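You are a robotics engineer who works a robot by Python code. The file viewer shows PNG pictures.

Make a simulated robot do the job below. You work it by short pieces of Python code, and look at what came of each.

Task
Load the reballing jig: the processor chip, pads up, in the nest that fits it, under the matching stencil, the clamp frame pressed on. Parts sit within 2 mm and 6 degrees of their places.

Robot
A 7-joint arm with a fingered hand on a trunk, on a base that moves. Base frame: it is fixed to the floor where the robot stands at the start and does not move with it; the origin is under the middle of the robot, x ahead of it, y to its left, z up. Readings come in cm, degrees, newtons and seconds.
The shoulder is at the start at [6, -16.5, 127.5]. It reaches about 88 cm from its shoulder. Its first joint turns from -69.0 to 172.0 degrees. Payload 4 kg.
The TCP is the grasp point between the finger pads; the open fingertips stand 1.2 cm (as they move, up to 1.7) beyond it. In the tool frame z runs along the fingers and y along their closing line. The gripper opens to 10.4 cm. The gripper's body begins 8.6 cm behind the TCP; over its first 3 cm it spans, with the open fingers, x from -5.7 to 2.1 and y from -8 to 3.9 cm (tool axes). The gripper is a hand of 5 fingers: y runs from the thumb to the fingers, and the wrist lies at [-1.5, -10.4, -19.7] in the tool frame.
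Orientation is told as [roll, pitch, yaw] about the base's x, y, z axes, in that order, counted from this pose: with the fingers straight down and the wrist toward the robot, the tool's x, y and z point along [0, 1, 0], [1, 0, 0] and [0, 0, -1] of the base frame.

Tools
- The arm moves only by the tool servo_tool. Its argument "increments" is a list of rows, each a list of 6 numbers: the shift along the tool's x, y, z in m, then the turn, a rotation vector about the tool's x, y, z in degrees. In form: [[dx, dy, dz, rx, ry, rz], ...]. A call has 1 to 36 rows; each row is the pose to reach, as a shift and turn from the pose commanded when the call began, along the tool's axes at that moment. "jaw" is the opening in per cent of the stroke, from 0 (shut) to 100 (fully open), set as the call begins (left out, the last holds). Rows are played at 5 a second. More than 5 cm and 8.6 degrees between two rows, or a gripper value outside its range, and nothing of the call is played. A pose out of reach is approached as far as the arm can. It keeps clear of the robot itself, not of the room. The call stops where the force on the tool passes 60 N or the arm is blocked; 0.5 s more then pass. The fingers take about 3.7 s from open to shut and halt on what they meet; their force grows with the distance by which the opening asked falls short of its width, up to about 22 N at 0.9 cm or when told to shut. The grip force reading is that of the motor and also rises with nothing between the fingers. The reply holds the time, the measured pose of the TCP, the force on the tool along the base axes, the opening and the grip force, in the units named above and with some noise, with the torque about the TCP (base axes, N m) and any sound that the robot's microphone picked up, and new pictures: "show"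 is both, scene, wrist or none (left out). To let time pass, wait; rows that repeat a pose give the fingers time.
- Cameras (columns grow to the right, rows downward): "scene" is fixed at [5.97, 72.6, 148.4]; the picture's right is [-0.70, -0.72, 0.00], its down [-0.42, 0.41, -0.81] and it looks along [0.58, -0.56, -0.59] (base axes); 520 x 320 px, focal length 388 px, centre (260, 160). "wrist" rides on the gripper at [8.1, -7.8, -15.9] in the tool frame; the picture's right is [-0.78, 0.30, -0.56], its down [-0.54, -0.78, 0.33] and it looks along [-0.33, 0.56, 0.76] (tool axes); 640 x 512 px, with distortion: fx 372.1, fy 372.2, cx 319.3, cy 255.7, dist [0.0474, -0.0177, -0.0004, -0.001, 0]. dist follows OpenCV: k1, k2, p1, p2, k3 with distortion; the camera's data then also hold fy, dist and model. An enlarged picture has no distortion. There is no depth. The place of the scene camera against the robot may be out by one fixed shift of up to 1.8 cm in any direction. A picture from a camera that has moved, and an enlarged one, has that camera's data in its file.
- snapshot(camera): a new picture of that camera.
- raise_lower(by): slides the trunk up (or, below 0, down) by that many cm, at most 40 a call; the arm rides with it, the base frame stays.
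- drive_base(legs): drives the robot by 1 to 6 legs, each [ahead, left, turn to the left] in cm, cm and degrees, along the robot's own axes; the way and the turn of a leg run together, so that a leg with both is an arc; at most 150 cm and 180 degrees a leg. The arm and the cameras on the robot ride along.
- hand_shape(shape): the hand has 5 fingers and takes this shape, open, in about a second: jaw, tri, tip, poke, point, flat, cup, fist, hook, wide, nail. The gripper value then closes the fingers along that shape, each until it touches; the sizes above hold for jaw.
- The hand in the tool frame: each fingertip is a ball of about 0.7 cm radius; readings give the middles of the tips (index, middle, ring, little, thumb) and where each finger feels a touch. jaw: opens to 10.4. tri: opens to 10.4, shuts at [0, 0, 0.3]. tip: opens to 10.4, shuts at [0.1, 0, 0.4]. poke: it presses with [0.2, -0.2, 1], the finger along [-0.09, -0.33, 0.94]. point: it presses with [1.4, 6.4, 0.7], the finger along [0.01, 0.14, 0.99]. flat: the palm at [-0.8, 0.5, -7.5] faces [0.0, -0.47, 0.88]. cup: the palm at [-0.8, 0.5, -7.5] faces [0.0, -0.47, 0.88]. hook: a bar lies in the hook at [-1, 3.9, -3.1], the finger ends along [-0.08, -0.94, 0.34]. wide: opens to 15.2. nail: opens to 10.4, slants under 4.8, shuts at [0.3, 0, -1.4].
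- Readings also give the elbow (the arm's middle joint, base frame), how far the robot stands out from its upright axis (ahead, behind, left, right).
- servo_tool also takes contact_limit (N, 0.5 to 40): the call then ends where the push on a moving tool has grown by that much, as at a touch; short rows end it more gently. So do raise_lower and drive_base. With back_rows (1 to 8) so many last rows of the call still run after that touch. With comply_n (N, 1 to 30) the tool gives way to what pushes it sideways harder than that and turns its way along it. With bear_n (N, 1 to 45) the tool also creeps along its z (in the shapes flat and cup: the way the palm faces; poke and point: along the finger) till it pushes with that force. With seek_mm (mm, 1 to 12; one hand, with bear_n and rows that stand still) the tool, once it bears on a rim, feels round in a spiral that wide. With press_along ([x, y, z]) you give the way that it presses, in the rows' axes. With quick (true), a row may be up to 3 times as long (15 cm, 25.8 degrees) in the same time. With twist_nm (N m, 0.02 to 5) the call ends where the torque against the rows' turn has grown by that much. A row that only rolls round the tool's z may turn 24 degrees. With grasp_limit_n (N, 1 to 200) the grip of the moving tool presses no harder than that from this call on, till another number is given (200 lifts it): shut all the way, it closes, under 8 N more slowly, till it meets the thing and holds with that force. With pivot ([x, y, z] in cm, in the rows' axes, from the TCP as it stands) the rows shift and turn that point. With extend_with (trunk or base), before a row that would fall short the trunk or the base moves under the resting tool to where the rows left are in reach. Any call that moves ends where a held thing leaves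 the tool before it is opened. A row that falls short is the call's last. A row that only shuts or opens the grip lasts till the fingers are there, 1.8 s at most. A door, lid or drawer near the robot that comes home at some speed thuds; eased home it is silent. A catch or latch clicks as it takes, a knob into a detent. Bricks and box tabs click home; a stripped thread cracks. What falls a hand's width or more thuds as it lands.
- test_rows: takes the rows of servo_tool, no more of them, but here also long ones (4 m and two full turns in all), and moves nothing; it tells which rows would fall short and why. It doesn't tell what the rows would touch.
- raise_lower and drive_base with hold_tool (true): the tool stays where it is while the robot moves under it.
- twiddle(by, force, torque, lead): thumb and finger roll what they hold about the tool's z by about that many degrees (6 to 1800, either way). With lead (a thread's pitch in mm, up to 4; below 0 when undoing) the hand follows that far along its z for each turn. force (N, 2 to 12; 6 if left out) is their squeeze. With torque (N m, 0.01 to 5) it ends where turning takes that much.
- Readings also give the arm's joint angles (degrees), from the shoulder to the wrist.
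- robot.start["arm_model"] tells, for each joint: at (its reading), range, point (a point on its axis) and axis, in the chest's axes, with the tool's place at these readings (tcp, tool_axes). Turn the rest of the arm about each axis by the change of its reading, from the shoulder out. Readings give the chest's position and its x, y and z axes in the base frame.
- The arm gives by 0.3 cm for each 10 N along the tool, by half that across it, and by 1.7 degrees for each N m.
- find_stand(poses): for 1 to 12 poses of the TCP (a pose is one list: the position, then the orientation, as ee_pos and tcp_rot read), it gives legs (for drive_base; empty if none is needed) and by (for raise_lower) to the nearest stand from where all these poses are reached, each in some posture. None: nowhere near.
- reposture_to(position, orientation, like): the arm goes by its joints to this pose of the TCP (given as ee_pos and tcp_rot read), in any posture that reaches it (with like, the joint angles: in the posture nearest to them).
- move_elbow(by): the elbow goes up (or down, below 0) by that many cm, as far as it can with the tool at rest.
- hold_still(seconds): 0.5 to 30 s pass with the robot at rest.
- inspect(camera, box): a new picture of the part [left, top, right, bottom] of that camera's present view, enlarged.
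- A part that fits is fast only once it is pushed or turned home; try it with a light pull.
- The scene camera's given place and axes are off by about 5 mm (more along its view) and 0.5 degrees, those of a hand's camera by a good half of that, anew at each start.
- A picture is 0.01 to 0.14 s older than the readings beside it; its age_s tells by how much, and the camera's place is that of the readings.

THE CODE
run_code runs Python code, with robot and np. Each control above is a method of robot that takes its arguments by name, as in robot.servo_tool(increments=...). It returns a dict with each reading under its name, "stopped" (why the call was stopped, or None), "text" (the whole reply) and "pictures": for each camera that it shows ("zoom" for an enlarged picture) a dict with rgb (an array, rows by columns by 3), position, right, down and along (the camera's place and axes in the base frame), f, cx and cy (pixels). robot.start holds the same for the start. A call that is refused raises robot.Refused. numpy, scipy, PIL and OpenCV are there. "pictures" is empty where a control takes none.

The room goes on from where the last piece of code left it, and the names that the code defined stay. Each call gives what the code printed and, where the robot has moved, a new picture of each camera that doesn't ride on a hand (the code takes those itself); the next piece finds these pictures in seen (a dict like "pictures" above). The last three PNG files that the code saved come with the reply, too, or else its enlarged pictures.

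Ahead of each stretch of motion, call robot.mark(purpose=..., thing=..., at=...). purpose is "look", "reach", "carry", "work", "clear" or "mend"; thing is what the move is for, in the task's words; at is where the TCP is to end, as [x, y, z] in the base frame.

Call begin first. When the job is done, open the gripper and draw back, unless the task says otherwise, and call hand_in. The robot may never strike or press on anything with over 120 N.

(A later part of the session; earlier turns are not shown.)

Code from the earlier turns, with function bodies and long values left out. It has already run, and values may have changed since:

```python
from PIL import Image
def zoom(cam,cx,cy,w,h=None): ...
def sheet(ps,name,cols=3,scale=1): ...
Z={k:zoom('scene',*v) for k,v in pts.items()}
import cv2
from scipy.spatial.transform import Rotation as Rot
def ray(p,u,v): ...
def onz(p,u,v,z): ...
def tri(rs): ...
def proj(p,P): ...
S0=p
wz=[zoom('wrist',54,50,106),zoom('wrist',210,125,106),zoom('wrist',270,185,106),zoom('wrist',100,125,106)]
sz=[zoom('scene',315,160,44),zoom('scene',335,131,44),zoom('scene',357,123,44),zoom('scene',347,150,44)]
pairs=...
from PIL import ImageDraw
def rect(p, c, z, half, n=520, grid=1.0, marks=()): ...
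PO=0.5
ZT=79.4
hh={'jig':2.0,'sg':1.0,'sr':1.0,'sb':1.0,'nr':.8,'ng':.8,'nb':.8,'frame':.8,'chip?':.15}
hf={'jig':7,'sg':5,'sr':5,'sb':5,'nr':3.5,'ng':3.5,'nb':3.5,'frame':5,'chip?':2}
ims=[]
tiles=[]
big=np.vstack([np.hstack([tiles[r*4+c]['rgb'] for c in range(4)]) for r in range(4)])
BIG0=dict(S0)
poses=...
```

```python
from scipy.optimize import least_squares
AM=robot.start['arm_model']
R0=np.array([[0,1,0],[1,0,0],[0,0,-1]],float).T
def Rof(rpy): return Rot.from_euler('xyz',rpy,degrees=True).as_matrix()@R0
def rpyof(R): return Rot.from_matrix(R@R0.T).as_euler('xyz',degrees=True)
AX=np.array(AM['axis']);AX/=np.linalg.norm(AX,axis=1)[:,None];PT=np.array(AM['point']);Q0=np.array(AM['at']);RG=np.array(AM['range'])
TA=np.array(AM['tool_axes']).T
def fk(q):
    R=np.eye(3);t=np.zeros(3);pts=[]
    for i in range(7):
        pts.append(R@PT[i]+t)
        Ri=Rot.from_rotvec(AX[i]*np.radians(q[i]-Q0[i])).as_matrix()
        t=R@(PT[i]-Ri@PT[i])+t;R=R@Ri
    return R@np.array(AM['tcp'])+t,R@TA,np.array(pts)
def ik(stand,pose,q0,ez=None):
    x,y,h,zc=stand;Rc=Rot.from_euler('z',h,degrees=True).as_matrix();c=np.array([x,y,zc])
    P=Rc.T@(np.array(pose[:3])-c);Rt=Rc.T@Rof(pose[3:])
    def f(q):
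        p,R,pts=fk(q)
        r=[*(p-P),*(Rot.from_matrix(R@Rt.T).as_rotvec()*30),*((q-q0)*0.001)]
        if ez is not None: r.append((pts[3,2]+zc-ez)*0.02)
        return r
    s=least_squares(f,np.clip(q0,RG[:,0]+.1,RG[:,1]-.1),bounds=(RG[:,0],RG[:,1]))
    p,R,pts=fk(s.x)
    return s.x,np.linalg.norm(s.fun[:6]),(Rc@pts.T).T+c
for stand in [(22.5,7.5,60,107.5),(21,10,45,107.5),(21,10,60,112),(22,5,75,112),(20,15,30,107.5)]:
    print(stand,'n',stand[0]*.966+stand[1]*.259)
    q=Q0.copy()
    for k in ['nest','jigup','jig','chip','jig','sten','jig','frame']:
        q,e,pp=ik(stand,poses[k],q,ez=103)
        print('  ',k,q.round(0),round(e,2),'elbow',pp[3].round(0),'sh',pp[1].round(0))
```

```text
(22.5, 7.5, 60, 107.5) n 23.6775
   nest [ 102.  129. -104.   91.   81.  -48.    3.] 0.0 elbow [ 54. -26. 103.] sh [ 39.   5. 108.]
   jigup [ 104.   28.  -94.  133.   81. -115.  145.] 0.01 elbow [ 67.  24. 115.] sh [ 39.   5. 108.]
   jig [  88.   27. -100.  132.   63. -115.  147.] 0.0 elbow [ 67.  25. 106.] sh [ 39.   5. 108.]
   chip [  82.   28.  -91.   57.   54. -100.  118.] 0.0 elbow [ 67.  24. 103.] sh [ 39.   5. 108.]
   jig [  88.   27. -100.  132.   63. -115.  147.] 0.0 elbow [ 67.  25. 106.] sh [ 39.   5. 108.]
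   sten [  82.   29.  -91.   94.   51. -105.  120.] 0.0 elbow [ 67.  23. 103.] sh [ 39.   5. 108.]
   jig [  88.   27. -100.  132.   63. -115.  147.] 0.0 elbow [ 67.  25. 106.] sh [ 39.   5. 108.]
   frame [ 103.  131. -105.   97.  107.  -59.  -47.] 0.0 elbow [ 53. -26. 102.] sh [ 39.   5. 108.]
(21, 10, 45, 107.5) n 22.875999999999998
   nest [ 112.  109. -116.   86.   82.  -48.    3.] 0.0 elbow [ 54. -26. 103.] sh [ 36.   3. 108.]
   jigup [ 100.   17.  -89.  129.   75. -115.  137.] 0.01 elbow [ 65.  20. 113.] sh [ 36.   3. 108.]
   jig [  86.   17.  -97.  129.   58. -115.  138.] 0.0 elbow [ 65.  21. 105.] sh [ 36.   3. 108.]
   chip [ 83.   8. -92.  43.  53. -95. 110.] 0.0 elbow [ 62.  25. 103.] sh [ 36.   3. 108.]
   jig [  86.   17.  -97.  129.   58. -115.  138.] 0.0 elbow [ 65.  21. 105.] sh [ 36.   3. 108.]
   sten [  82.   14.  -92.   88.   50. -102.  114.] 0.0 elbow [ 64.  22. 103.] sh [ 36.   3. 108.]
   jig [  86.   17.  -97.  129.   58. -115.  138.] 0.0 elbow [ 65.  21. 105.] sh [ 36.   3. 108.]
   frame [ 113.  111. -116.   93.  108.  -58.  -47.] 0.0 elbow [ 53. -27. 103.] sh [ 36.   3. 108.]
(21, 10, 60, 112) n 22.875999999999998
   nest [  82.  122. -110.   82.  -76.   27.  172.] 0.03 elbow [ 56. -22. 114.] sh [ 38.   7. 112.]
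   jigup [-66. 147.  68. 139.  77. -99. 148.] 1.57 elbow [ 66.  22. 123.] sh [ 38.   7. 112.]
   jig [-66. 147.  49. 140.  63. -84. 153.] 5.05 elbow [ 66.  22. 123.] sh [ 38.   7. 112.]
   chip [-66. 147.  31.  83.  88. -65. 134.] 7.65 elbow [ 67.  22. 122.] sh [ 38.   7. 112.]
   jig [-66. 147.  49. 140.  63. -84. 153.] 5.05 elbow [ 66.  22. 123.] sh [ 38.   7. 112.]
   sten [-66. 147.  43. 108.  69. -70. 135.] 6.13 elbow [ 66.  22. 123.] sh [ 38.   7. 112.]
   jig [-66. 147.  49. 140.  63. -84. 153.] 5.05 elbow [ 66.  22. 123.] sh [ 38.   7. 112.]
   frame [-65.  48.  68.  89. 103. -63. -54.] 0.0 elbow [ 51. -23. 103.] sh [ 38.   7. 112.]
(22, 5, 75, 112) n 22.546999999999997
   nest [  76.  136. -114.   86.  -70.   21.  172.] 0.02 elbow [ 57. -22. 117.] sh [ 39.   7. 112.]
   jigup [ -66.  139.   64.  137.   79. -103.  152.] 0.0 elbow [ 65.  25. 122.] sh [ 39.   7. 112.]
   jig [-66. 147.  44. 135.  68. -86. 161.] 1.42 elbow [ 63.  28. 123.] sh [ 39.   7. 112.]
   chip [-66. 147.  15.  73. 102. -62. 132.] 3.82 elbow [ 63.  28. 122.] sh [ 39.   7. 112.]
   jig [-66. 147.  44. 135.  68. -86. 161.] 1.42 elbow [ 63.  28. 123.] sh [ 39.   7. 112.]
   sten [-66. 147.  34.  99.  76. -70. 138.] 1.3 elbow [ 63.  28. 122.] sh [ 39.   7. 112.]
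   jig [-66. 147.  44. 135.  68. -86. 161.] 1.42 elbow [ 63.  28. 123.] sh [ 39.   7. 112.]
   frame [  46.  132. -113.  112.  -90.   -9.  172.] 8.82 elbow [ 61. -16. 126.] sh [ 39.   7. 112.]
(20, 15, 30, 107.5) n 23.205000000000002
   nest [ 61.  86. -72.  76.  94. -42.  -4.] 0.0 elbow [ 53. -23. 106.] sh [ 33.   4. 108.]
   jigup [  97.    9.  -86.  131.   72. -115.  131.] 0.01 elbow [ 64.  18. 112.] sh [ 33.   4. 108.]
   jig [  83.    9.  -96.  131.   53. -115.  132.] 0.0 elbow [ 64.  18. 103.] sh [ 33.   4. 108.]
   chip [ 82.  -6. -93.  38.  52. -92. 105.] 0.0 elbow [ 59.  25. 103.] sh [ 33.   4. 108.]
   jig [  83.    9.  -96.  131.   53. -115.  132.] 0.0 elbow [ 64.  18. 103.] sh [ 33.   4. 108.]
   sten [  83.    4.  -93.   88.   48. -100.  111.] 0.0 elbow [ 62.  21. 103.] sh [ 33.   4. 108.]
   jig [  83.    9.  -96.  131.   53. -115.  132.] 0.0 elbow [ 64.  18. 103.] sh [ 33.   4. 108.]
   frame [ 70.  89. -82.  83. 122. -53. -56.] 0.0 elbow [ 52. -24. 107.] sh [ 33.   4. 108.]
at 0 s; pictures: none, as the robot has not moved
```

```python
TH=np.radians(15.2);NV=np.array([np.cos(TH),np.sin(TH),0]);TV=np.array([-np.sin(TH),np.cos(TH),0])
def nt(n,t,z=0): return n*NV+t*TV+np.array([0,0,z])
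def tont(p): return np.array([p@NV,p@TV,p[2]]).round(1)
for (n,t,h,zc,ks) in [(19,0,15,118,['nest','frame']),(19,-5,15,122,['nest','frame']),(19,5,15,118,['nest','frame']),(19,40,15,118,['jigup','jig','chip','sten']),(19,48,15,118,['jigup','jig','chip','sten']),(19,48,15,122,['jigup','jig','chip','sten']),(19,56,15,120,['jigup','jig','chip','sten'])]:
    stand=(*nt(n,t)[:2],h,zc);print(n,t,h,zc)
    q=Q0.copy()
    for k in ks:
        q,e,pp=ik(stand,poses[k],q)
        print('  ',k,q.round(0),round(e,2),'elbow',tont(pp[3]),'wr',tont(pp[5]))
```

```text
19 0 15 118
   nest [ 72.  50. -91.  62.  81. -34.   9.] 0.0 elbow [ 47.  -40.8 110.7] wr [ 77.  -36.2 100.2]
   frame [ 63.  51. -77.  69. 105. -48. -48.] 0.0 elbow [ 45.4 -41.4 108.3] wr [ 75.5 -34.  100.3]
19 -5 15 122
   nest [ 70.  45. -96.  62.  72. -30.  22.] 0.0 elbow [ 48.7 -43.7 113.3] wr [ 77.  -36.2 100.2]
   frame [ 61.  46. -79.  69. 100. -42. -43.] 0.0 elbow [ 46.8 -44.2 110.3] wr [ 75.5 -34.  100.3]
19 5 15 118
   nest [ 68.  50. -84.  54.  89. -36.  -6.] 0.0 elbow [ 46.3 -36.1 109.7] wr [ 77.  -36.2 100.2]
   frame [ 61.  52. -73.  63. 109. -52. -57.] 0.0 elbow [ 44.5 -36.9 108. ] wr [ 75.5 -34.  100.3]
19 40 15 118
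   jigup [ 53.  67. -67. 144.  40. -84.  74.] 3.29 elbow [ 37.3  -6.6 109.7] wr [ 48.2  23.5 111.5]
   jig [ 39.  67. -77. 142.  14. -77.  81.] 0.0 elbow [ 34.6  -6.6 106.6] wr [ 44.3  23.6 102.2]
   chip [ 62.  12. -68.  52.  22. -79.  85.] 0.0 elbow [ 54.8  18.3 102.9] wr [81.7 35.3 98.7]
   sten [ 53.  34. -75. 106.  23. -85.  82.] 0.0 elbow [ 48.6   6.6 100.9] wr [ 62.4  35.5 100.4]
19 48 15 118
   jigup [ 71.  90. -88. 144.  44. -61.  66.] 1.84 elbow [ 26.8  -2.  117.6] wr [ 46.3  22.7 111.5]
   jig [ 58.  84. -98. 140.  16. -57.  82.] 0.0 elbow [ 29.4  -1.7 115. ] wr [ 44.3  23.6 102.2]
   chip [ 68.  24. -84.  56.  37. -72.  88.] 0.0 elbow [ 54.6  20.1 106.5] wr [81.7 35.3 98.7]
   sten [ 64.  47. -89. 109.  30. -73.  87.] 0.0 elbow [ 46.9   8.3 107.5] wr [ 62.4  35.5 100.4]
19 48 15 122
   jigup [  74.   88. -102.  144.   30.  -59.   74.] 0.61 elbow [ 27.6  -2.  120.9] wr [ 44.9  23.3 111.6]
   jig [  62.   80. -108.  135.    8.  -54.   89.] 0.0 elbow [ 31.4  -1.2 117.8] wr [ 44.3  23.6 102.2]
   chip [ 67.  21. -88.  50.  38. -66.  90.] 0.0 elbow [ 54.7  21.6 109.5] wr [81.7 35.3 98.7]
   sten [ 64.  45. -95. 105.  26. -68.  91.] 0.0 elbow [ 47.4   9.1 110.7] wr [ 62.4  35.5 100.4]
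19 56 15 120
   jigup [  82.  103. -104.  139.   46.  -48.   52.] 0.0 elbow [ 18.8   6.5 120.5] wr [ 44.3  23.6 111.7]
   jig [  75.   94. -116.  131.   19.  -39.   74.] 0.0 elbow [ 24.    5.9 119.5] wr [ 44.3  23.6 102.2]
   chip [ 73.  29. -98.  53.  47. -60.  87.] 0.0 elbow [ 53.9  24.8 110.8] wr [81.7 35.3 98.7]
   sten [  72.   56. -102.  107.   31.  -59.   87.] 0.0 elbow [ 44.1  12.7 113.4] wr [ 62.4  35.5 100.4]
at 0 s; pictures: none, as the robot has not moved
```

```python
ST={'r':robot.start}
def rep(r,full=False):
    ST['r']=r
    if full: print(r['text'])
    else: print({k:r.get(k) for k in ['stopped','ee_pos','tcp_rot','contact_force','torque','gripper_width','grasp_force','joint angles']}, 'tips',r['fingertips'][0],r['fingertips'][4], {k:v for k,v in r.items() if k not in robot.start})
    return r
robot.mark(purpose='reach',thing='nest that fits the chip (blue, 16 x 14)',at=[92.9,-9.5,80.6])
rep(robot.hand_shape(shape='tip'))
r=rep(robot.drive_base(legs=[[18.1,7.5,15.2]]),True)
print({k:v for k,v in r['pictures']['scene'].items() if k!='rgb'})
W=robot.snapshot(camera='wrist')['pictures']['wrist']
Image.fromarray(W['rgb']).resize((1280,1024),Image.LANCZOS).save('a.png')
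```

```text
{'stopped': None, 'ee_pos': [41.02, -33.95, 100.88], 'tcp_rot': [0.1, 0.1, 0.0], 'contact_force': [-0.7, 1.0, 0.1], 'torque': [0.0, 0.03, 0.02], 'gripper_width': 10.31, 'grasp_force': 0.0, 'joint angles': [84.2, 97.7, -98.9, 130.2, 55.0, -49.3, 45.4]} tips [0.19, 5.89, 0.36] [-0.02, -5.92, 0.27] {}
time_s: 3.1
ee_pos: [65.76, -12.3, 100.8]
tcp_rot: [0.1, 0.1, 15.1]
contact_force: [-0.3, 0.5, 0.1]
torque: [-0.01, -0.02, 0.01]
gripper_width: 10.4
grasp_force: 0.0
shape: tip
fingertips: [[0.11, 5.76, 0.18], [-0.9, -0.29, -4.71], [-2.47, -0.68, -5.57], [-3.69, -0.77, -6.25], [0.0, -6.0, 0.19]]
joint angles: [84.1, 97.6, -98.9, 130.1, 55.0, -49.2, 45.4]
elbow: [33.78, -38.03, 127.81]
trunk travel left (down, up): [-77.0, 14.0]
robot x, y, heading: [17.71, 9.64, 15.1]
stands out: [47.9, 24.0, 24.0, 57.7]
chest position: [17.41, 9.34, 127.57]
chest axes: [[0.9654, 0.2608, -0.0013], [-0.2608, 0.9654, 0.0036], [0.0021, -0.0031, 1.0]]
{'position': array([  5.97,  72.6 , 148.4 ]), 'right': array([-0.6979, -0.7162,  0.    ]), 'down': array([-0.4227,  0.412 , -0.8072]), 'along': array([ 0.5781, -0.5634, -0.5903]), 'f': 387.8, 'cx': 260.0, 'cy': 160.0, 'age_s': 0.04}
at 3 s; pictures: scene, a.png
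```

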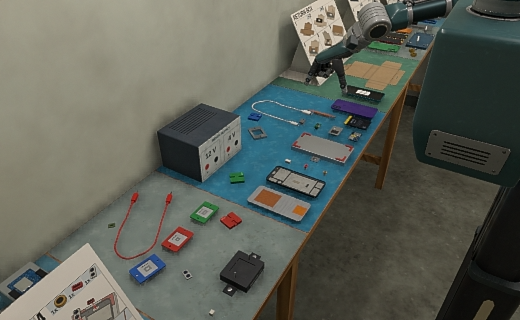

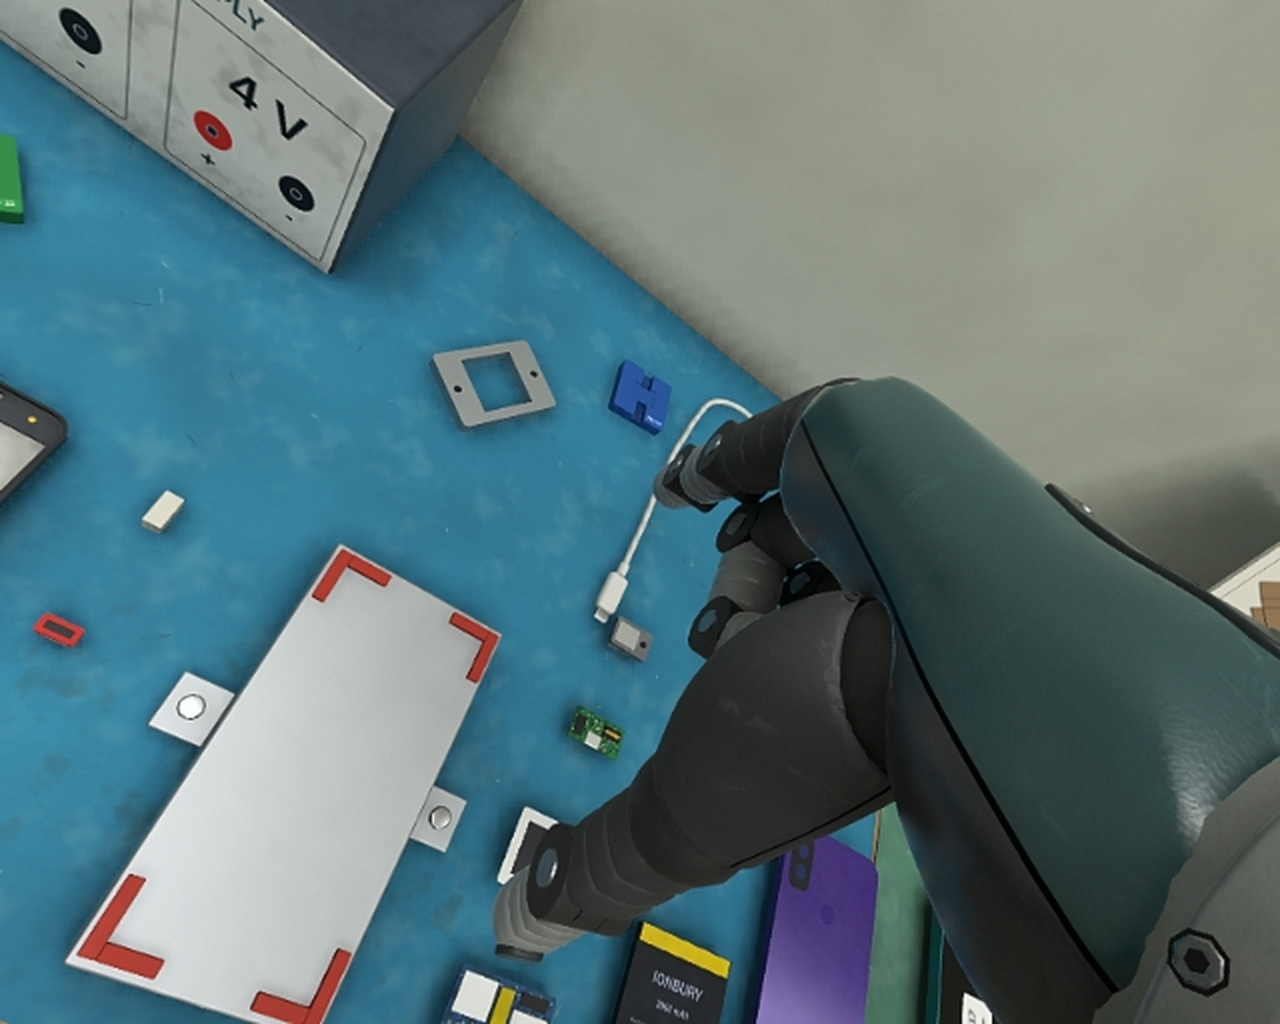

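```python
def wzoom(P,wd=107,W=None):
    if W is None: W=robot.snapshot(camera='wrist')['pictures']['wrist']
    u,v=proj(W,np.array(P,float))[0]
    u=np.clip(u,wd/2,640-wd/2);v=np.clip(v,wd*.4,512-wd*.4)
    return zoom('wrist',u,v,wd)
def szoom(P,wd=87):
    u,v=proj(S0,np.array(P,float))[0]
    return zoom('scene',u,v,wd)
W1=W
A1={'nest':wzoom([92.9,-9.5,80.2],70,W),'frame':wzoom([84.5,-2.8,80.3],90,W),'screw':wzoom([61.8,-4.8,80.2],107,W),'ps':wzoom([81.5,7.2,82],107,W)}
sheet(list(A1.values()),'a.png',cols=2)
print({k:v for k,v in A1['nest'].items() if k!='rgb'})
sheet([rect(A1['nest'],[92.82,-9.58],80.2,3.5),rect(A1['frame'],[84.24,-2.3],80.2,5),rect(Z['nb'],[92.82,-9.58],80.2,3.5),rect(Z['frame'],[84.24,-2.3],80.2,5)],'b.png',cols=2)
```

```text
{'position': array([ 56.03,  -6.42, 116.83]), 'right': array([ 0.4916, -0.6728,  0.553 ]), 'down': array([-0.6109, -0.7189, -0.3316]), 'along': array([ 0.6206, -0.1748, -0.7644]), 'f': 3403.9, 'cx': 323.5, 'cy': 796.1, 'age_s': 0.038}
at 3 s; pictures: a.png, b.png
```

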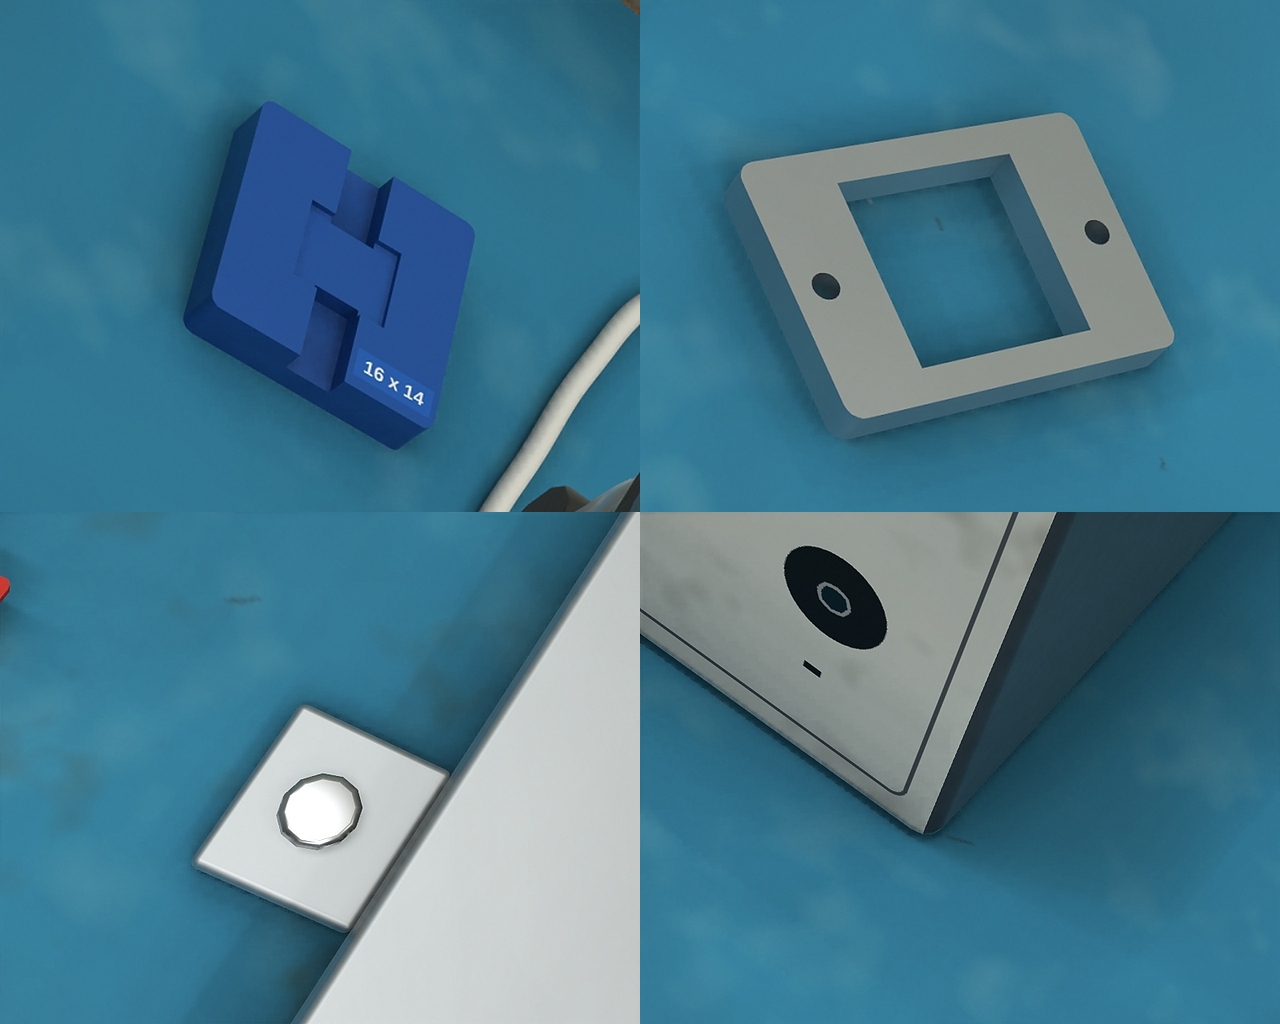

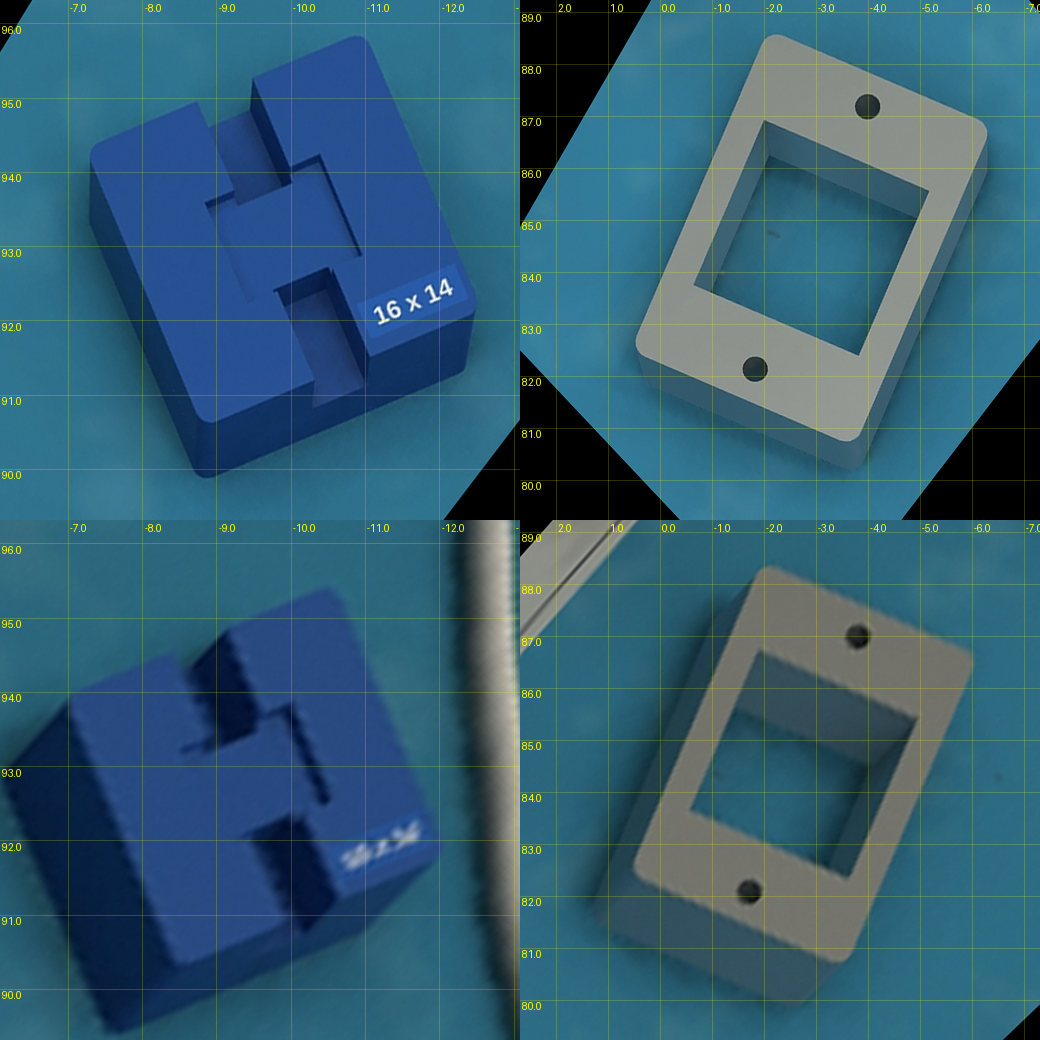

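```python
from scipy.spatial.transform import Slerp
from scipy.interpolate import PchipInterpolator
def cur():
    r=ST['r'];return np.array(r['ee_pos'],float),Rof(r['tcp_rot'])
def mkrows(wps,v=3.5,w=6.5,start=None,ease=True):
    p0,Rs=start if start is not None else cur()
    P=[p0]+[np.array(x[:3],float) for x in wps]
    Rl=[Rs]+[Rof(x[3:6]) for x in wps]
    rv=[Rot.from_matrix(Rs.T@R).as_rotvec(degrees=True) for R in Rl]
    L=[0]
    for i in range(1,len(P)):
        L.append(L[-1]+max(np.linalg.norm(P[i]-P[i-1])/v,np.linalg.norm(rv[i]-rv[i-1])/w,1e-3))
    f=PchipInterpolator(L,np.hstack([(np.array(P)-p0)@Rs/100,np.array(rv)]))
    n=int(np.ceil(L[-1]))+(2 if ease and L[-1]>1 else 0)
    wt=np.ones(n)
    if ease and n>=4: wt[0]=.45;wt[1]=.85;wt[-1]=.3;wt[-2]=.7
    s=np.cumsum(wt)/wt.sum()*L[-1]
    return f(s)
def go(wps,v=3.5,w=6.5,test=False,ease=True,**kw):
    rows=mkrows(wps,v,w,ease=ease)
    d=np.diff(np.vstack([np.zeros(6),rows]),axis=0)
    if test:
        print(len(rows),np.linalg.norm(d[:,:3],axis=1).max(),np.linalg.norm(d[:,3:],axis=1).max())
        t=robot.test_rows(increments=rows.tolist());print(t['text']);return t
    return rep(robot.servo_tool(increments=rows.tolist(),**kw))
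def relrows(ds):
    # ds: list of [dx,dy,dz,(dyaw) or (rx,ry,rz)] in base axes (cm,deg), from the commanded pose
    _,Rs=cur();rows=[]
    for d in ds:
        rv=np.array([0,0,0.]) if len(d)==3 else (np.array([0,0,d[3]],float) if len(d)==4 else np.array(d[3:6],float))
        rows.append([*(np.array(d[:3],float)@Rs/100),*(rv@Rs)])
    return rows
def rel(ds,**kw): return rep(robot.servo_tool(increments=relrows(ds),**kw))
rep(robot.raise_lower(by=-7))
wp=[[88,-10.5,88.5,0,0,21],[93.1,-9.8,84,0,0,22.5]]
t=go(wp,test=True)
```

```text
{'stopped': None, 'ee_pos': [65.83, -12.3, 93.98], 'tcp_rot': [0.1, 0.1, 15.0], 'contact_force': [0.8, -0.1, 0.6], 'torque': [-0.01, -0.01, 0.02], 'gripper_width': 10.4, 'grasp_force': 0.0, 'joint angles': [84.2, 97.6, -99.0, 130.0, 55.1, -49.2, 45.3]} tips [0.11, 5.76, 0.18] [0.0, -6.0, 0.19] {}
11 0.0338315383406175 0.8845212287843242
every row is in reach
fingertips at the last pose, as now bent (base frame): [[98.2, -7.3, 83.7], [92.9, -10.6, 88.6], [93.2, -12.2, 89.4], [93.6, -13.4, 90.1], [87.3, -12.0, 83.7]]
at 5 s; pictures: scene
```

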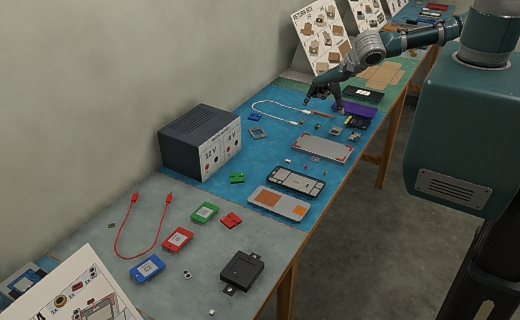

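```python
r=go(wp,jaw=54)
W2=robot.snapshot(camera='wrist')['pictures']['wrist'];R2=r
Image.fromarray(W2['rgb']).save('a.png')
A2={'nest':wzoom([93.1,-9.8,80.2],128,W2),'frame':wzoom([84.5,-2.8,80.3],200,W2),'hand':wzoom(r['ee_pos'],200,W2)}
sheet(list(A2.values())+[rect(A2['nest'],[92.82,-9.58],80.2,3.5,n=512).crop((0,0,640,512))],'b.png',cols=2)
S2=szoom([93,-9.8,83])
Image.fromarray(S2['rgb']).resize((1040,640),Image.LANCZOS).save('c.png')
```

```text
{'stopped': None, 'ee_pos': [92.84, -9.56, 83.78], 'tcp_rot': [0.0, 0.0, 22.9], 'contact_force': [-0.1, 0.1, 0.3], 'torque': [0.01, -0.03, 0.02], 'gripper_width': 5.6, 'grasp_force': 0.0, 'joint angles': [74.5, 52.6, -94.5, 58.8, 91.6, -33.6, -2.0]} tips [0.01, 3.49, 0.44] [0.06, -3.59, 0.28] {"joints allow a turn about the tool's z of": [0.0, -40.0]}
at 8 s; pictures: scene, a.png, b.png, c.png
```

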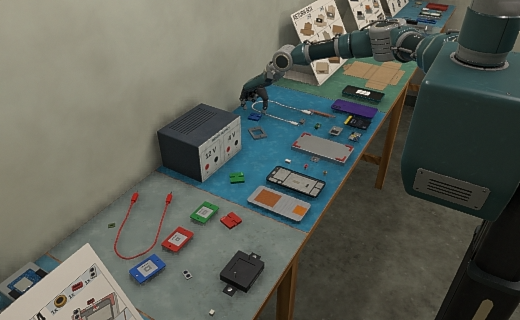

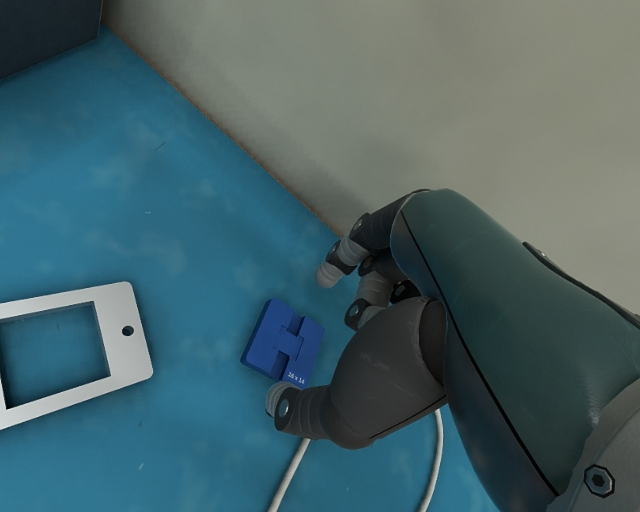

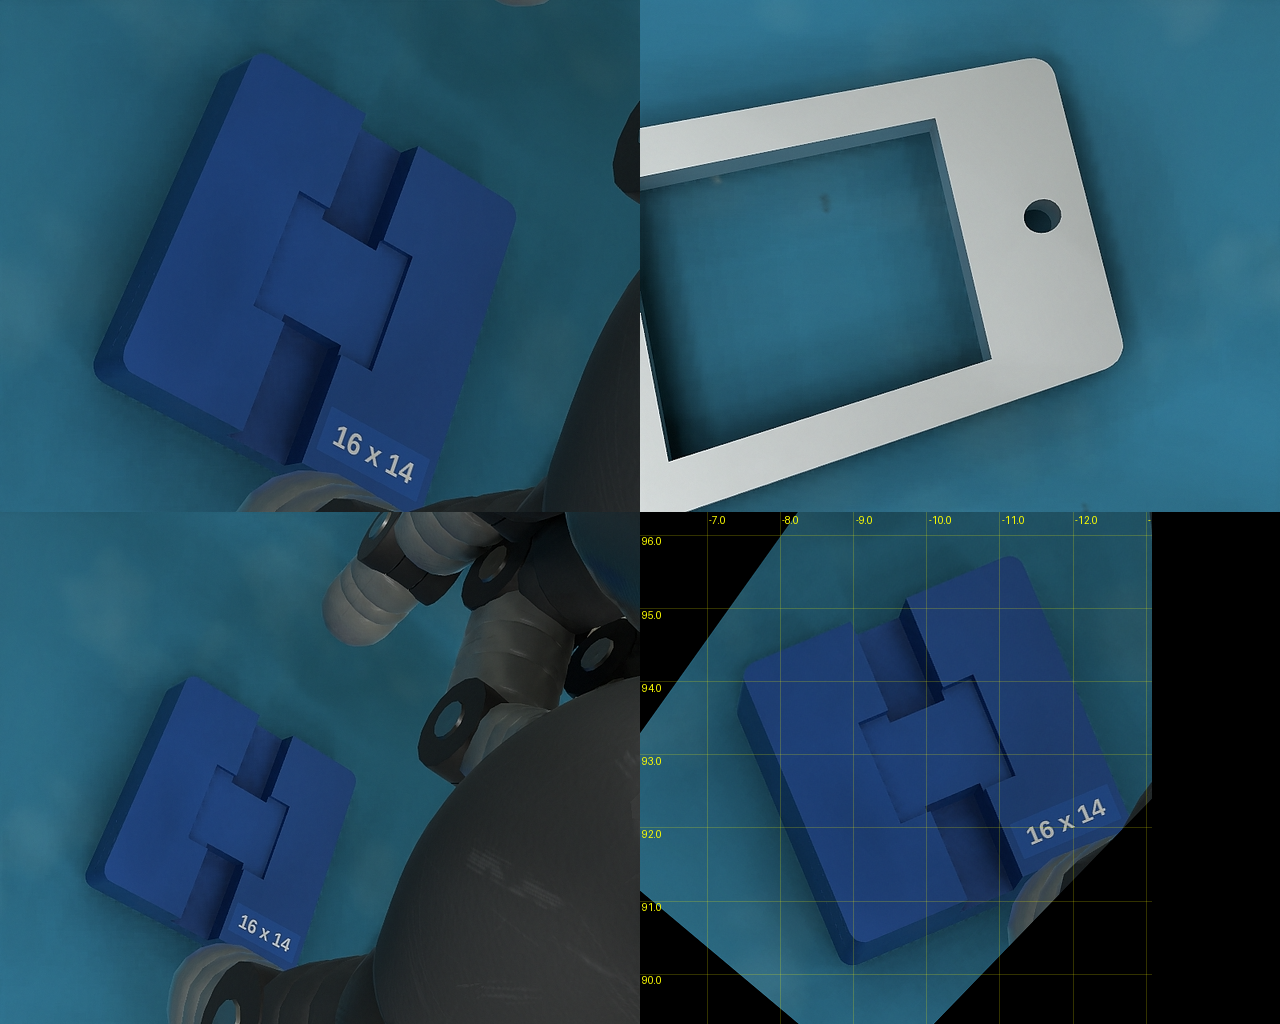

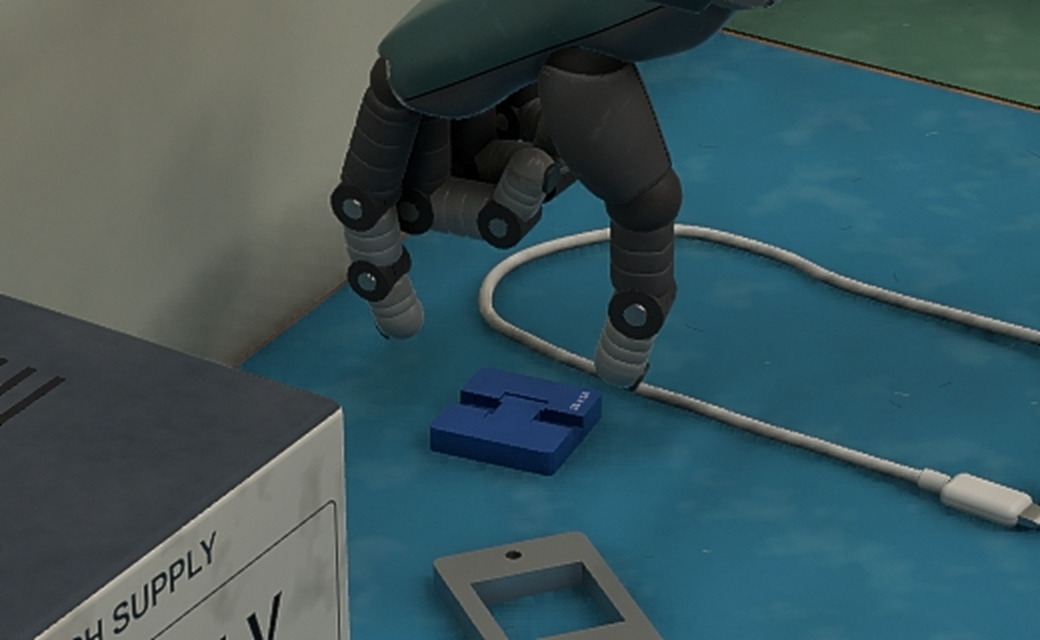

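```python
ss=[robot.snapshot(camera='wrist') for _ in range(4)]
print(ss[0].keys(), ss[0]['text'])
for s in ss: print(s['pictures']['wrist']['position'],s['pictures']['wrist']['along'])
def tipsW(r):
    return np.array(r['ee_pos'])+np.array(r['fingertips'])@Rof(r['tcp_rot']).T
def over(p,pts,rad=None,col=(255,0,255),lines=()):
    im=Image.fromarray(p['rgb']).copy();d=ImageDraw.Draw(im)
    for P in pts:
        u,v=proj(p,P)[0];d.line([u-4,v,u+4,v],fill=col);d.line([u,v-4,u,v+4],fill=col)
        if rad:
            dd=P-p['position'];dd/=np.linalg.norm(dd);a=np.cross(dd,[0,0,1]);a/=np.linalg.norm(a);b=np.cross(dd,a)
            th=np.linspace(0,2*np.pi,40)[:,None];d.line([tuple(x) for x in proj(p,P+rad*(a*np.cos(th)+b*np.sin(th)))],fill=col)
    for L in lines: d.line([tuple(x) for x in proj(p,np.array(L))],fill=col)
    return im
T=tipsW(R2)
p0,Rs=cur()
print('cam in tool',(W2['position']-p0)@Rs, W2['right']@Rs,W2['down']@Rs,W2['along']@Rs)
sheet([over(wzoom(T[0],80,W2),[T[0]],.7),over(wzoom(T[4],80,W2),[T[4]],.7)],'a.png',cols=2)
over(S2,[T[0],T[4]],.7).resize((1040,640),Image.LANCZOS).save('b.png')
# triangulate nest points from two wrist views
for a,b in [((312,200),(299,191)),((402,253),(412,257)),((393,177),(418,147)),((384,327),(372,370))]:
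    print(tri([ray(A1['nest'],*a),ray(A2['nest'],*b)]))
for a,b in [((1097-640,232),(1042.5-640,216)),((1010-640,154),(935-640,119)),((1090-640,330),(991-640,359)),((920-640,367),(669-640,461))]:
    print(tri([ray(A1['frame'],*a),ray(A2['frame'],*b)]))
print(tri([ray(wz[0],166,177),ray(A1['screw'],320,811-512)]))
```

```text
dict_keys(['stopped', 'text', 'taken', 'pictures']) taken
[82.57 -5.08 99.72] [ 0.6419 -0.0926 -0.7612]
[82.57 -5.08 99.72] [ 0.6419 -0.0926 -0.7612]
[82.57 -5.08 99.72] [ 0.6419 -0.0926 -0.7612]
[82.57 -5.08 99.72] [ 0.6419 -0.0926 -0.7612]
cam in tool [  8.12321358  -7.71729882 -15.94      ] [-0.77580236  0.29594121 -0.5573    ] [-0.53470634 -0.77722361  0.3316    ] [-0.33508043  0.55527603  0.7612    ]
(array([93.11084473, -8.87726828, 80.70483872]), [np.float64(0.08485332790955374), np.float64(0.08485332790955268)])
(array([ 93.68597343, -10.3845883 ,  80.81358978]), [np.float64(0.07559192597078133), np.float64(0.07559192597076425)])
(array([94.72241932, -9.50822689, 80.75255005]), [np.float64(0.0885458725414653), np.float64(0.0885458725414594)])
(array([ 92.39449528, -10.95231186,  80.76319872]), [np.float64(0.07953208483113776), np.float64(0.07953208483113704)])
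(array([86.86337188, -4.0847808 , 80.57733061]), [np.float64(0.07870315061242088), np.float64(0.07870315061242077)])
(array([86.60915852, -2.12454736, 80.57560687]), [np.float64(0.07410995516523396), np.float64(0.07410995516523158)])
(array([85.24418994, -5.25476388, 80.58760109]), [np.float64(0.0781951133105656), np.float64(0.07819511331057072)])
(array([82.11470892, -3.89183091, 80.56707303]), [np.float64(0.09134093335184523), np.float64(0.09134093335184712)])
(array([61.27550729, -5.23154707, 80.8215084 ]), [np.float64(0.07116324337497068), np.float64(0.07116324337497494)])
at 8 s; pictures: a.png, b.png
```

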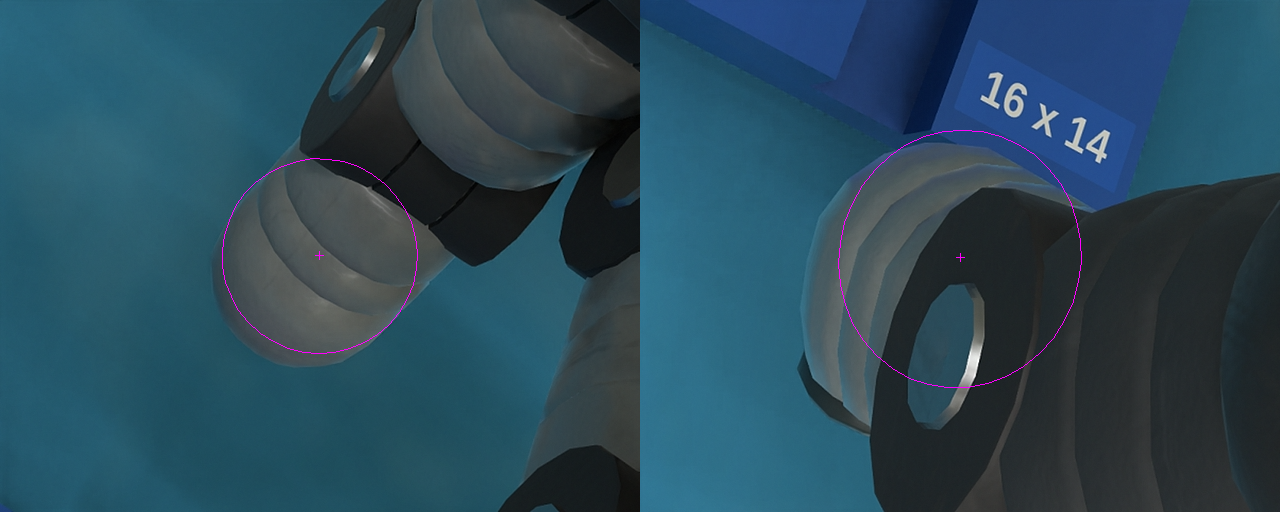

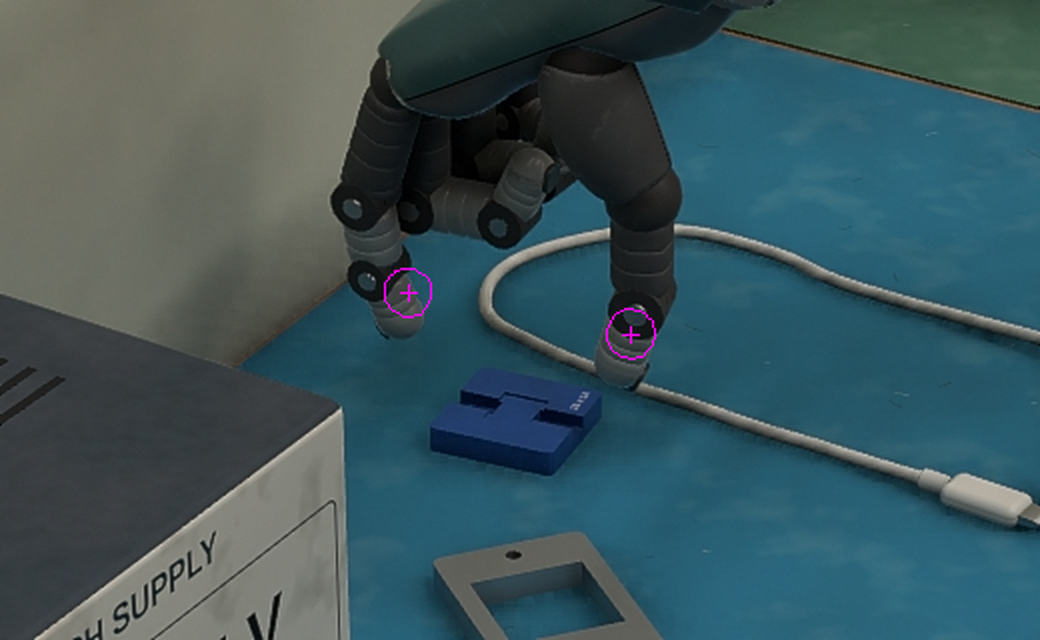

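```python
OBS=[]  # (view name, cam 'w'/'s', pic, point name, u, v, sigma_px)
def ob(view,pic,name,u,v,s=1.5): OBS.append((view,'s' if view=='S' else 'w',{k:x for k,x in pic.items() if k!='rgb'},name,u,v,s))
KNOWN={} # name->(pos,sigma)
def camfix(p,x):
    # x: shift (camera axes, cm), rot (camera axes, deg)
    M=np.array([p['right'],p['down'],p['along']]).T
    q=dict(p);q['position']=np.array(p['position'])+M@x[:3]
    M2=M@Rot.from_rotvec(x[3:6],degrees=True).as_matrix()
    q['right'],q['down'],q['along']=M2.T
    return q
CAL={'w':np.zeros(6),'s':np.zeros(6),'v':{}}
EXTRA=[]
def BA(verbose=True):
    names=sorted({o[3] for o in OBS});views=sorted({o[0] for o in OBS if o[0]!='S'})
    X0=[]
    for n in names:
        if n in KNOWN: X0.append(KNOWN[n][0]);continue
        rs=[ray(o[2],o[4],o[5]) for o in OBS if o[3]==n]
        X0.append(tri(rs)[0] if len(rs)>1 else rs[0][0]+rs[0][1]*(81-rs[0][0][2])/rs[0][1][2])
    nv=len(views)
    def f(x):
        V={v:x[12+6*i:18+6*i] for i,v in enumerate(views)};P=dict(zip(names,x[12+6*nv:].reshape(-1,3)))
        r=[*(x[:3]/.2),*(x[3:6]/.2),*(x[6:9]/1.),*(x[9:12]/.4)]
        for v in V.values(): r+=[*(v[:3]/.04),*(v[3:]/.06)]
        for (vw,c,p,n,u,v,s) in OBS:
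            q=camfix(p,x[6:12]) if c=='s' else camfix(p,x[:6]+V[vw])
            r+=list((proj(q,P[n])[0]-[u,v])/s)
        for n,(k,s) in KNOWN.items():
            if n in P: r+=list((P[n]-k)/s)
        for e in EXTRA: r+=list(np.atleast_1d(e(P)))
        return np.array(r)
    s=least_squares(f,np.r_[np.zeros(12+6*nv),np.ravel(X0)])
    x=s.x;CAL['w']=x[:6];CAL['s']=x[6:12];CAL['v']={v:x[12+6*i:18+6*i] for i,v in enumerate(views)}
    P=dict(zip(names,x[12+6*nv:].reshape(-1,3)))
    sd=np.sqrt(np.diag(np.linalg.inv(s.jac.T@s.jac)))
    if verbose:
        print('cost',2*s.cost,len(s.fun)-len(x),'w',x[:6].round(2),sd[:6].round(2),'s',x[6:12].round(2))
        for i,n in enumerate(names): print(n,P[n].round(2),sd[12+6*nv+3*i:15+6*nv+3*i].round(2))
    return P
for n,a,b in [('n_pfl',(312,200),(299,191)),('n_pfr',(402,253),(412,257)),('n_gfr',(393,177),(418,147)),('n_pnr',(384,327),(372,370))]:
    ob('1',A1['nest'],n,*a);ob('2',A2['nest'],n,*b)
for n,a,b,c in [('f_hf',(1097-640,232),(1042.5-640,216),(748-520,737.5-640)),('f_wfl',(1010-640,154),(935-640,119),(700-520,768-640)),('f_wfr',(1090-640,330),(991-640,359),(823-520,744-640)),('f_wnr',(920-640,367),(669-640,461),(871-520,808-640))]:
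    ob('1',A1['frame'],n,*a);ob('2',A2['frame'],n,*b);ob('S',Z['frame'],n,*c)
ob('1',A1['frame'],'f_hn',826-640,286);ob('S',Z['frame'],'f_hn',822.5-520,841.5-640)
ob('0',wz[0],'screw',166,177,3);ob('1',A1['screw'],'screw',320,811-512,3);ob('S',sz[0],'screw',259,141,3)
for k,((i,u,v),(j,a,b)) in enumerate(pairs[1:7]):
    ob('0',wz[i],'o%d'%k,u,v,2);ob('S',sz[j],'o%d'%k,a,b,2)
KNOWN['tipI2']=(T[0],.06);KNOWN['tipT2']=(T[4],.08)
ob('2',wzoom(T[0],80,W2),'tipI2',311,268,6);ob('2',wzoom(T[4],80,W2),'tipT2',940-640,283,12)
ob('S',S2,'tipI2',400/2,315/2,2);ob('S',S2,'tipT2',622/2,362/2,2)
PB=BA()
print(np.linalg.norm(PB['f_hf']-PB['f_hn']),np.linalg.norm(PB['f_wfl']-PB['f_wfr']),np.linalg.norm(PB['f_wnr']-PB['f_wfr']),np.linalg.norm(PB['n_pfl']-PB['n_pfr']),np.linalg.norm(PB['n_pnr']-PB['n_pfr']))
print('nest c',(PB['n_pfl']+PB['n_pnr'])/2)
def C(p,view=None):
    if abs(p['position'][2]-148.4)<.01: return camfix(p,CAL['s'])
    return camfix(p,CAL['w']+CAL['v'].get(view,0))
c=(PB['n_pfl']+PB['n_pnr'])/2
rect(C(A2['nest'],'2'),c,c[2],3,n=900,marks=[c]).save('a.png')
```

```text
cost 12.155514922761828 34 w [ 0.04 -0.15  0.03 -0.13  0.17  0.09] [0.09 0.08 0.14 0.11 0.12 0.13] s [ 0.34 -0.18 -1.62  0.12 -0.04  0.06]
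f_hf [86.97 -4.12 80.77] [0.09 0.07 0.12]
f_hn [81.99 -1.97 80.77] [0.1  0.07 0.13]
f_wfl [86.71 -2.17 80.79] [0.09 0.07 0.12]
f_wfr [85.36 -5.28 80.77] [0.09 0.07 0.12]
f_wnr [82.24 -3.92 80.77] [0.09 0.07 0.12]
n_gfr [94.9  -9.57 80.8 ] [0.13 0.07 0.16]
n_pfl [93.26 -8.93 80.79] [0.11 0.07 0.15]
n_pfr [ 93.86 -10.45  80.85] [0.12 0.07 0.15]
n_pnr [ 92.56 -11.01  80.81] [0.11 0.07 0.15]
o0 [ 67.52 -22.9   81.06] [0.16 0.1  0.19]
o1 [ 67.71 -23.68  81.09] [0.16 0.1  0.19]
o2 [ 67.09 -19.93  81.1 ] [0.15 0.1  0.18]
o3 [ 65.34 -22.47  81.08] [0.15 0.1  0.19]
o4 [ 67.38 -27.97  81.07] [0.18 0.11 0.21]
o5 [ 68.18 -33.79  81.15] [0.21 0.13 0.24]
screw [61.56 -5.27 80.68] [0.11 0.09 0.19]
tipI2 [96.07 -8.2  83.36] [0.05 0.05 0.06]
tipT2 [ 89.48 -10.9   83.46] [0.07 0.06 0.07]
5.420970550419464 3.390091795760562 3.396527188273243 1.637067884122071 1.4205408327709492
nest c [92.90743657 -9.97034446 80.79935448]
at 8 s; pictures: a.png
```

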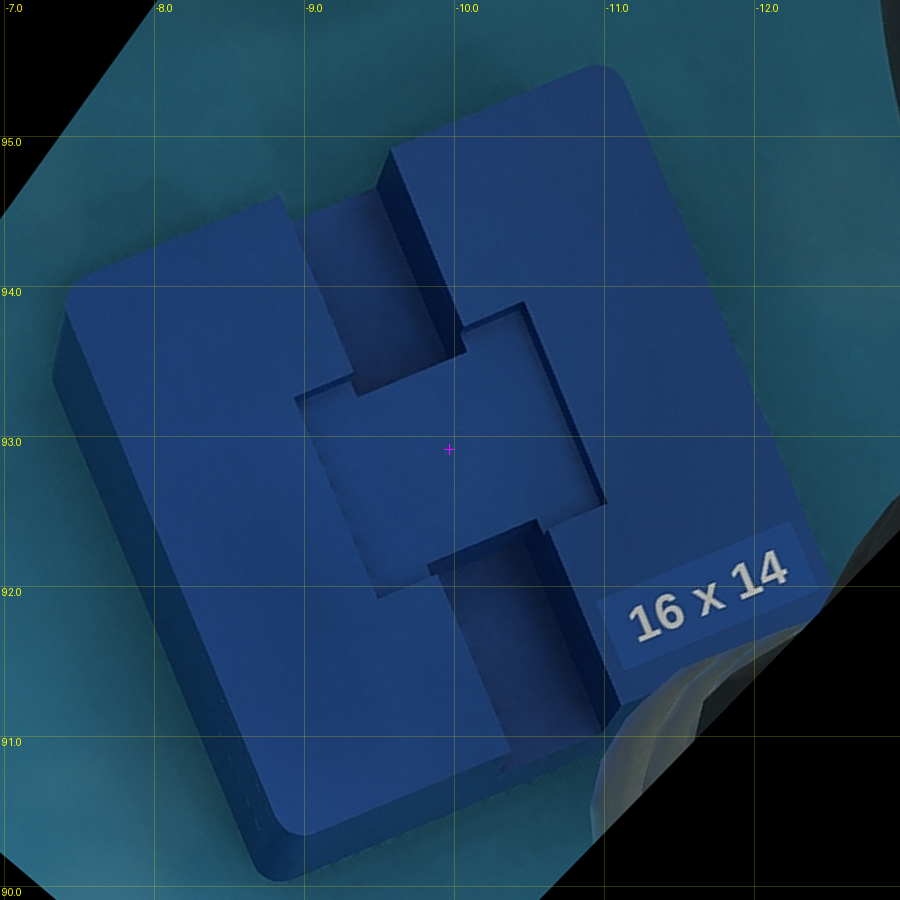

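```python
p0,_=cur()
tgt=np.array([92.93,-9.97,81.6]);d=tgt-p0
r=rel([[d[0]*.7,d[1]*.7,d[2]*.25],[d[0],d[1],d[2]*.6],[d[0],d[1],d[2]*.88],[d[0],d[1],d[2]]]+[[d[0],d[1],d[2]-.12*k] for k in range(1,8)],contact_limit=2.5)
print(r['text'])
W3=robot.snapshot(camera='wrist')['pictures']['wrist'];R3=r
A3=wzoom([92.9,-9.97,80.8],190,W3)
over(C(A3),[PB[k] for k in ['n_pfl','n_pfr','n_pnr','n_gfr']]).resize((1280,1024),Image.LANCZOS).save('a.png')
Image.fromarray(szoom([93,-9.8,82],60)['rgb']).resize((1040,640),Image.LANCZOS).save('b.png')
```

```text
{'stopped': "stopped in row 11: the force on the tool changed by as much as was asked; the commanded pose now lies on the row's line, as far along as the tool got", 'ee_pos': [93.07, -9.96, 81.2], 'tcp_rot': [0.0, -0.1, 22.9], 'contact_force': [-0.1, -0.8, 0.9], 'torque': [-0.01, -0.04, -0.01], 'gripper_width': 5.6, 'grasp_force': 0.0, 'joint angles': [70.9, 50.6, -92.8, 54.7, 93.8, -31.5, -5.9]} tips [0.01, 3.49, 0.44] [0.06, -3.59, 0.28] {'touch': [[0.36, 3.78, 1.22], None, None, None, None], "joints allow a turn about the tool's z of": [0.0, 0.0], 'stopped in row 11': "the force on the tool changed by as much as was asked; the commanded pose now lies on the row's line, as far along as the tool got"}
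time_s: 11.0
ee_pos: [93.07, -9.96, 81.2]
tcp_rot: [0.0, -0.1, 22.9]
contact_force: [-0.1, -0.8, 0.9]
torque: [-0.01, -0.04, -0.01]
gripper_width: 5.6
grasp_force: 0.0
shape: tip
fingertips: [[0.01, 3.49, 0.44], [-0.9, -0.29, -4.71], [-2.47, -0.68, -5.57], [-3.58, -0.78, -6.24], [0.06, -3.59, 0.28]]
touch: [[0.36, 3.78, 1.22], -, -, -, -]
joint angles: [70.9, 50.6, -92.8, 54.7, 93.8, -31.5, -5.9]
elbow: [54.74, -23.09, 112.62]
joints allow a turn about the tool's z of: [0.0, 0.0]
trunk travel left (down, up): [-70.0, 21.0]
robot x, y, heading: [17.73, 9.65, 15.1]
stands out: [73.5, 24.0, 24.0, 48.4]
chest position: [17.6, 9.25, 120.58]
chest axes: [[0.9654, 0.2606, -0.0028], [-0.2606, 0.9654, 0.0035], [0.0036, -0.0026, 1.0]]
stopped in row 11: the force on the tool changed by as much as was asked; the commanded pose now lies on the row's line, as far along as the tool got
at 11 s; pictures: scene, a.png, b.png
```

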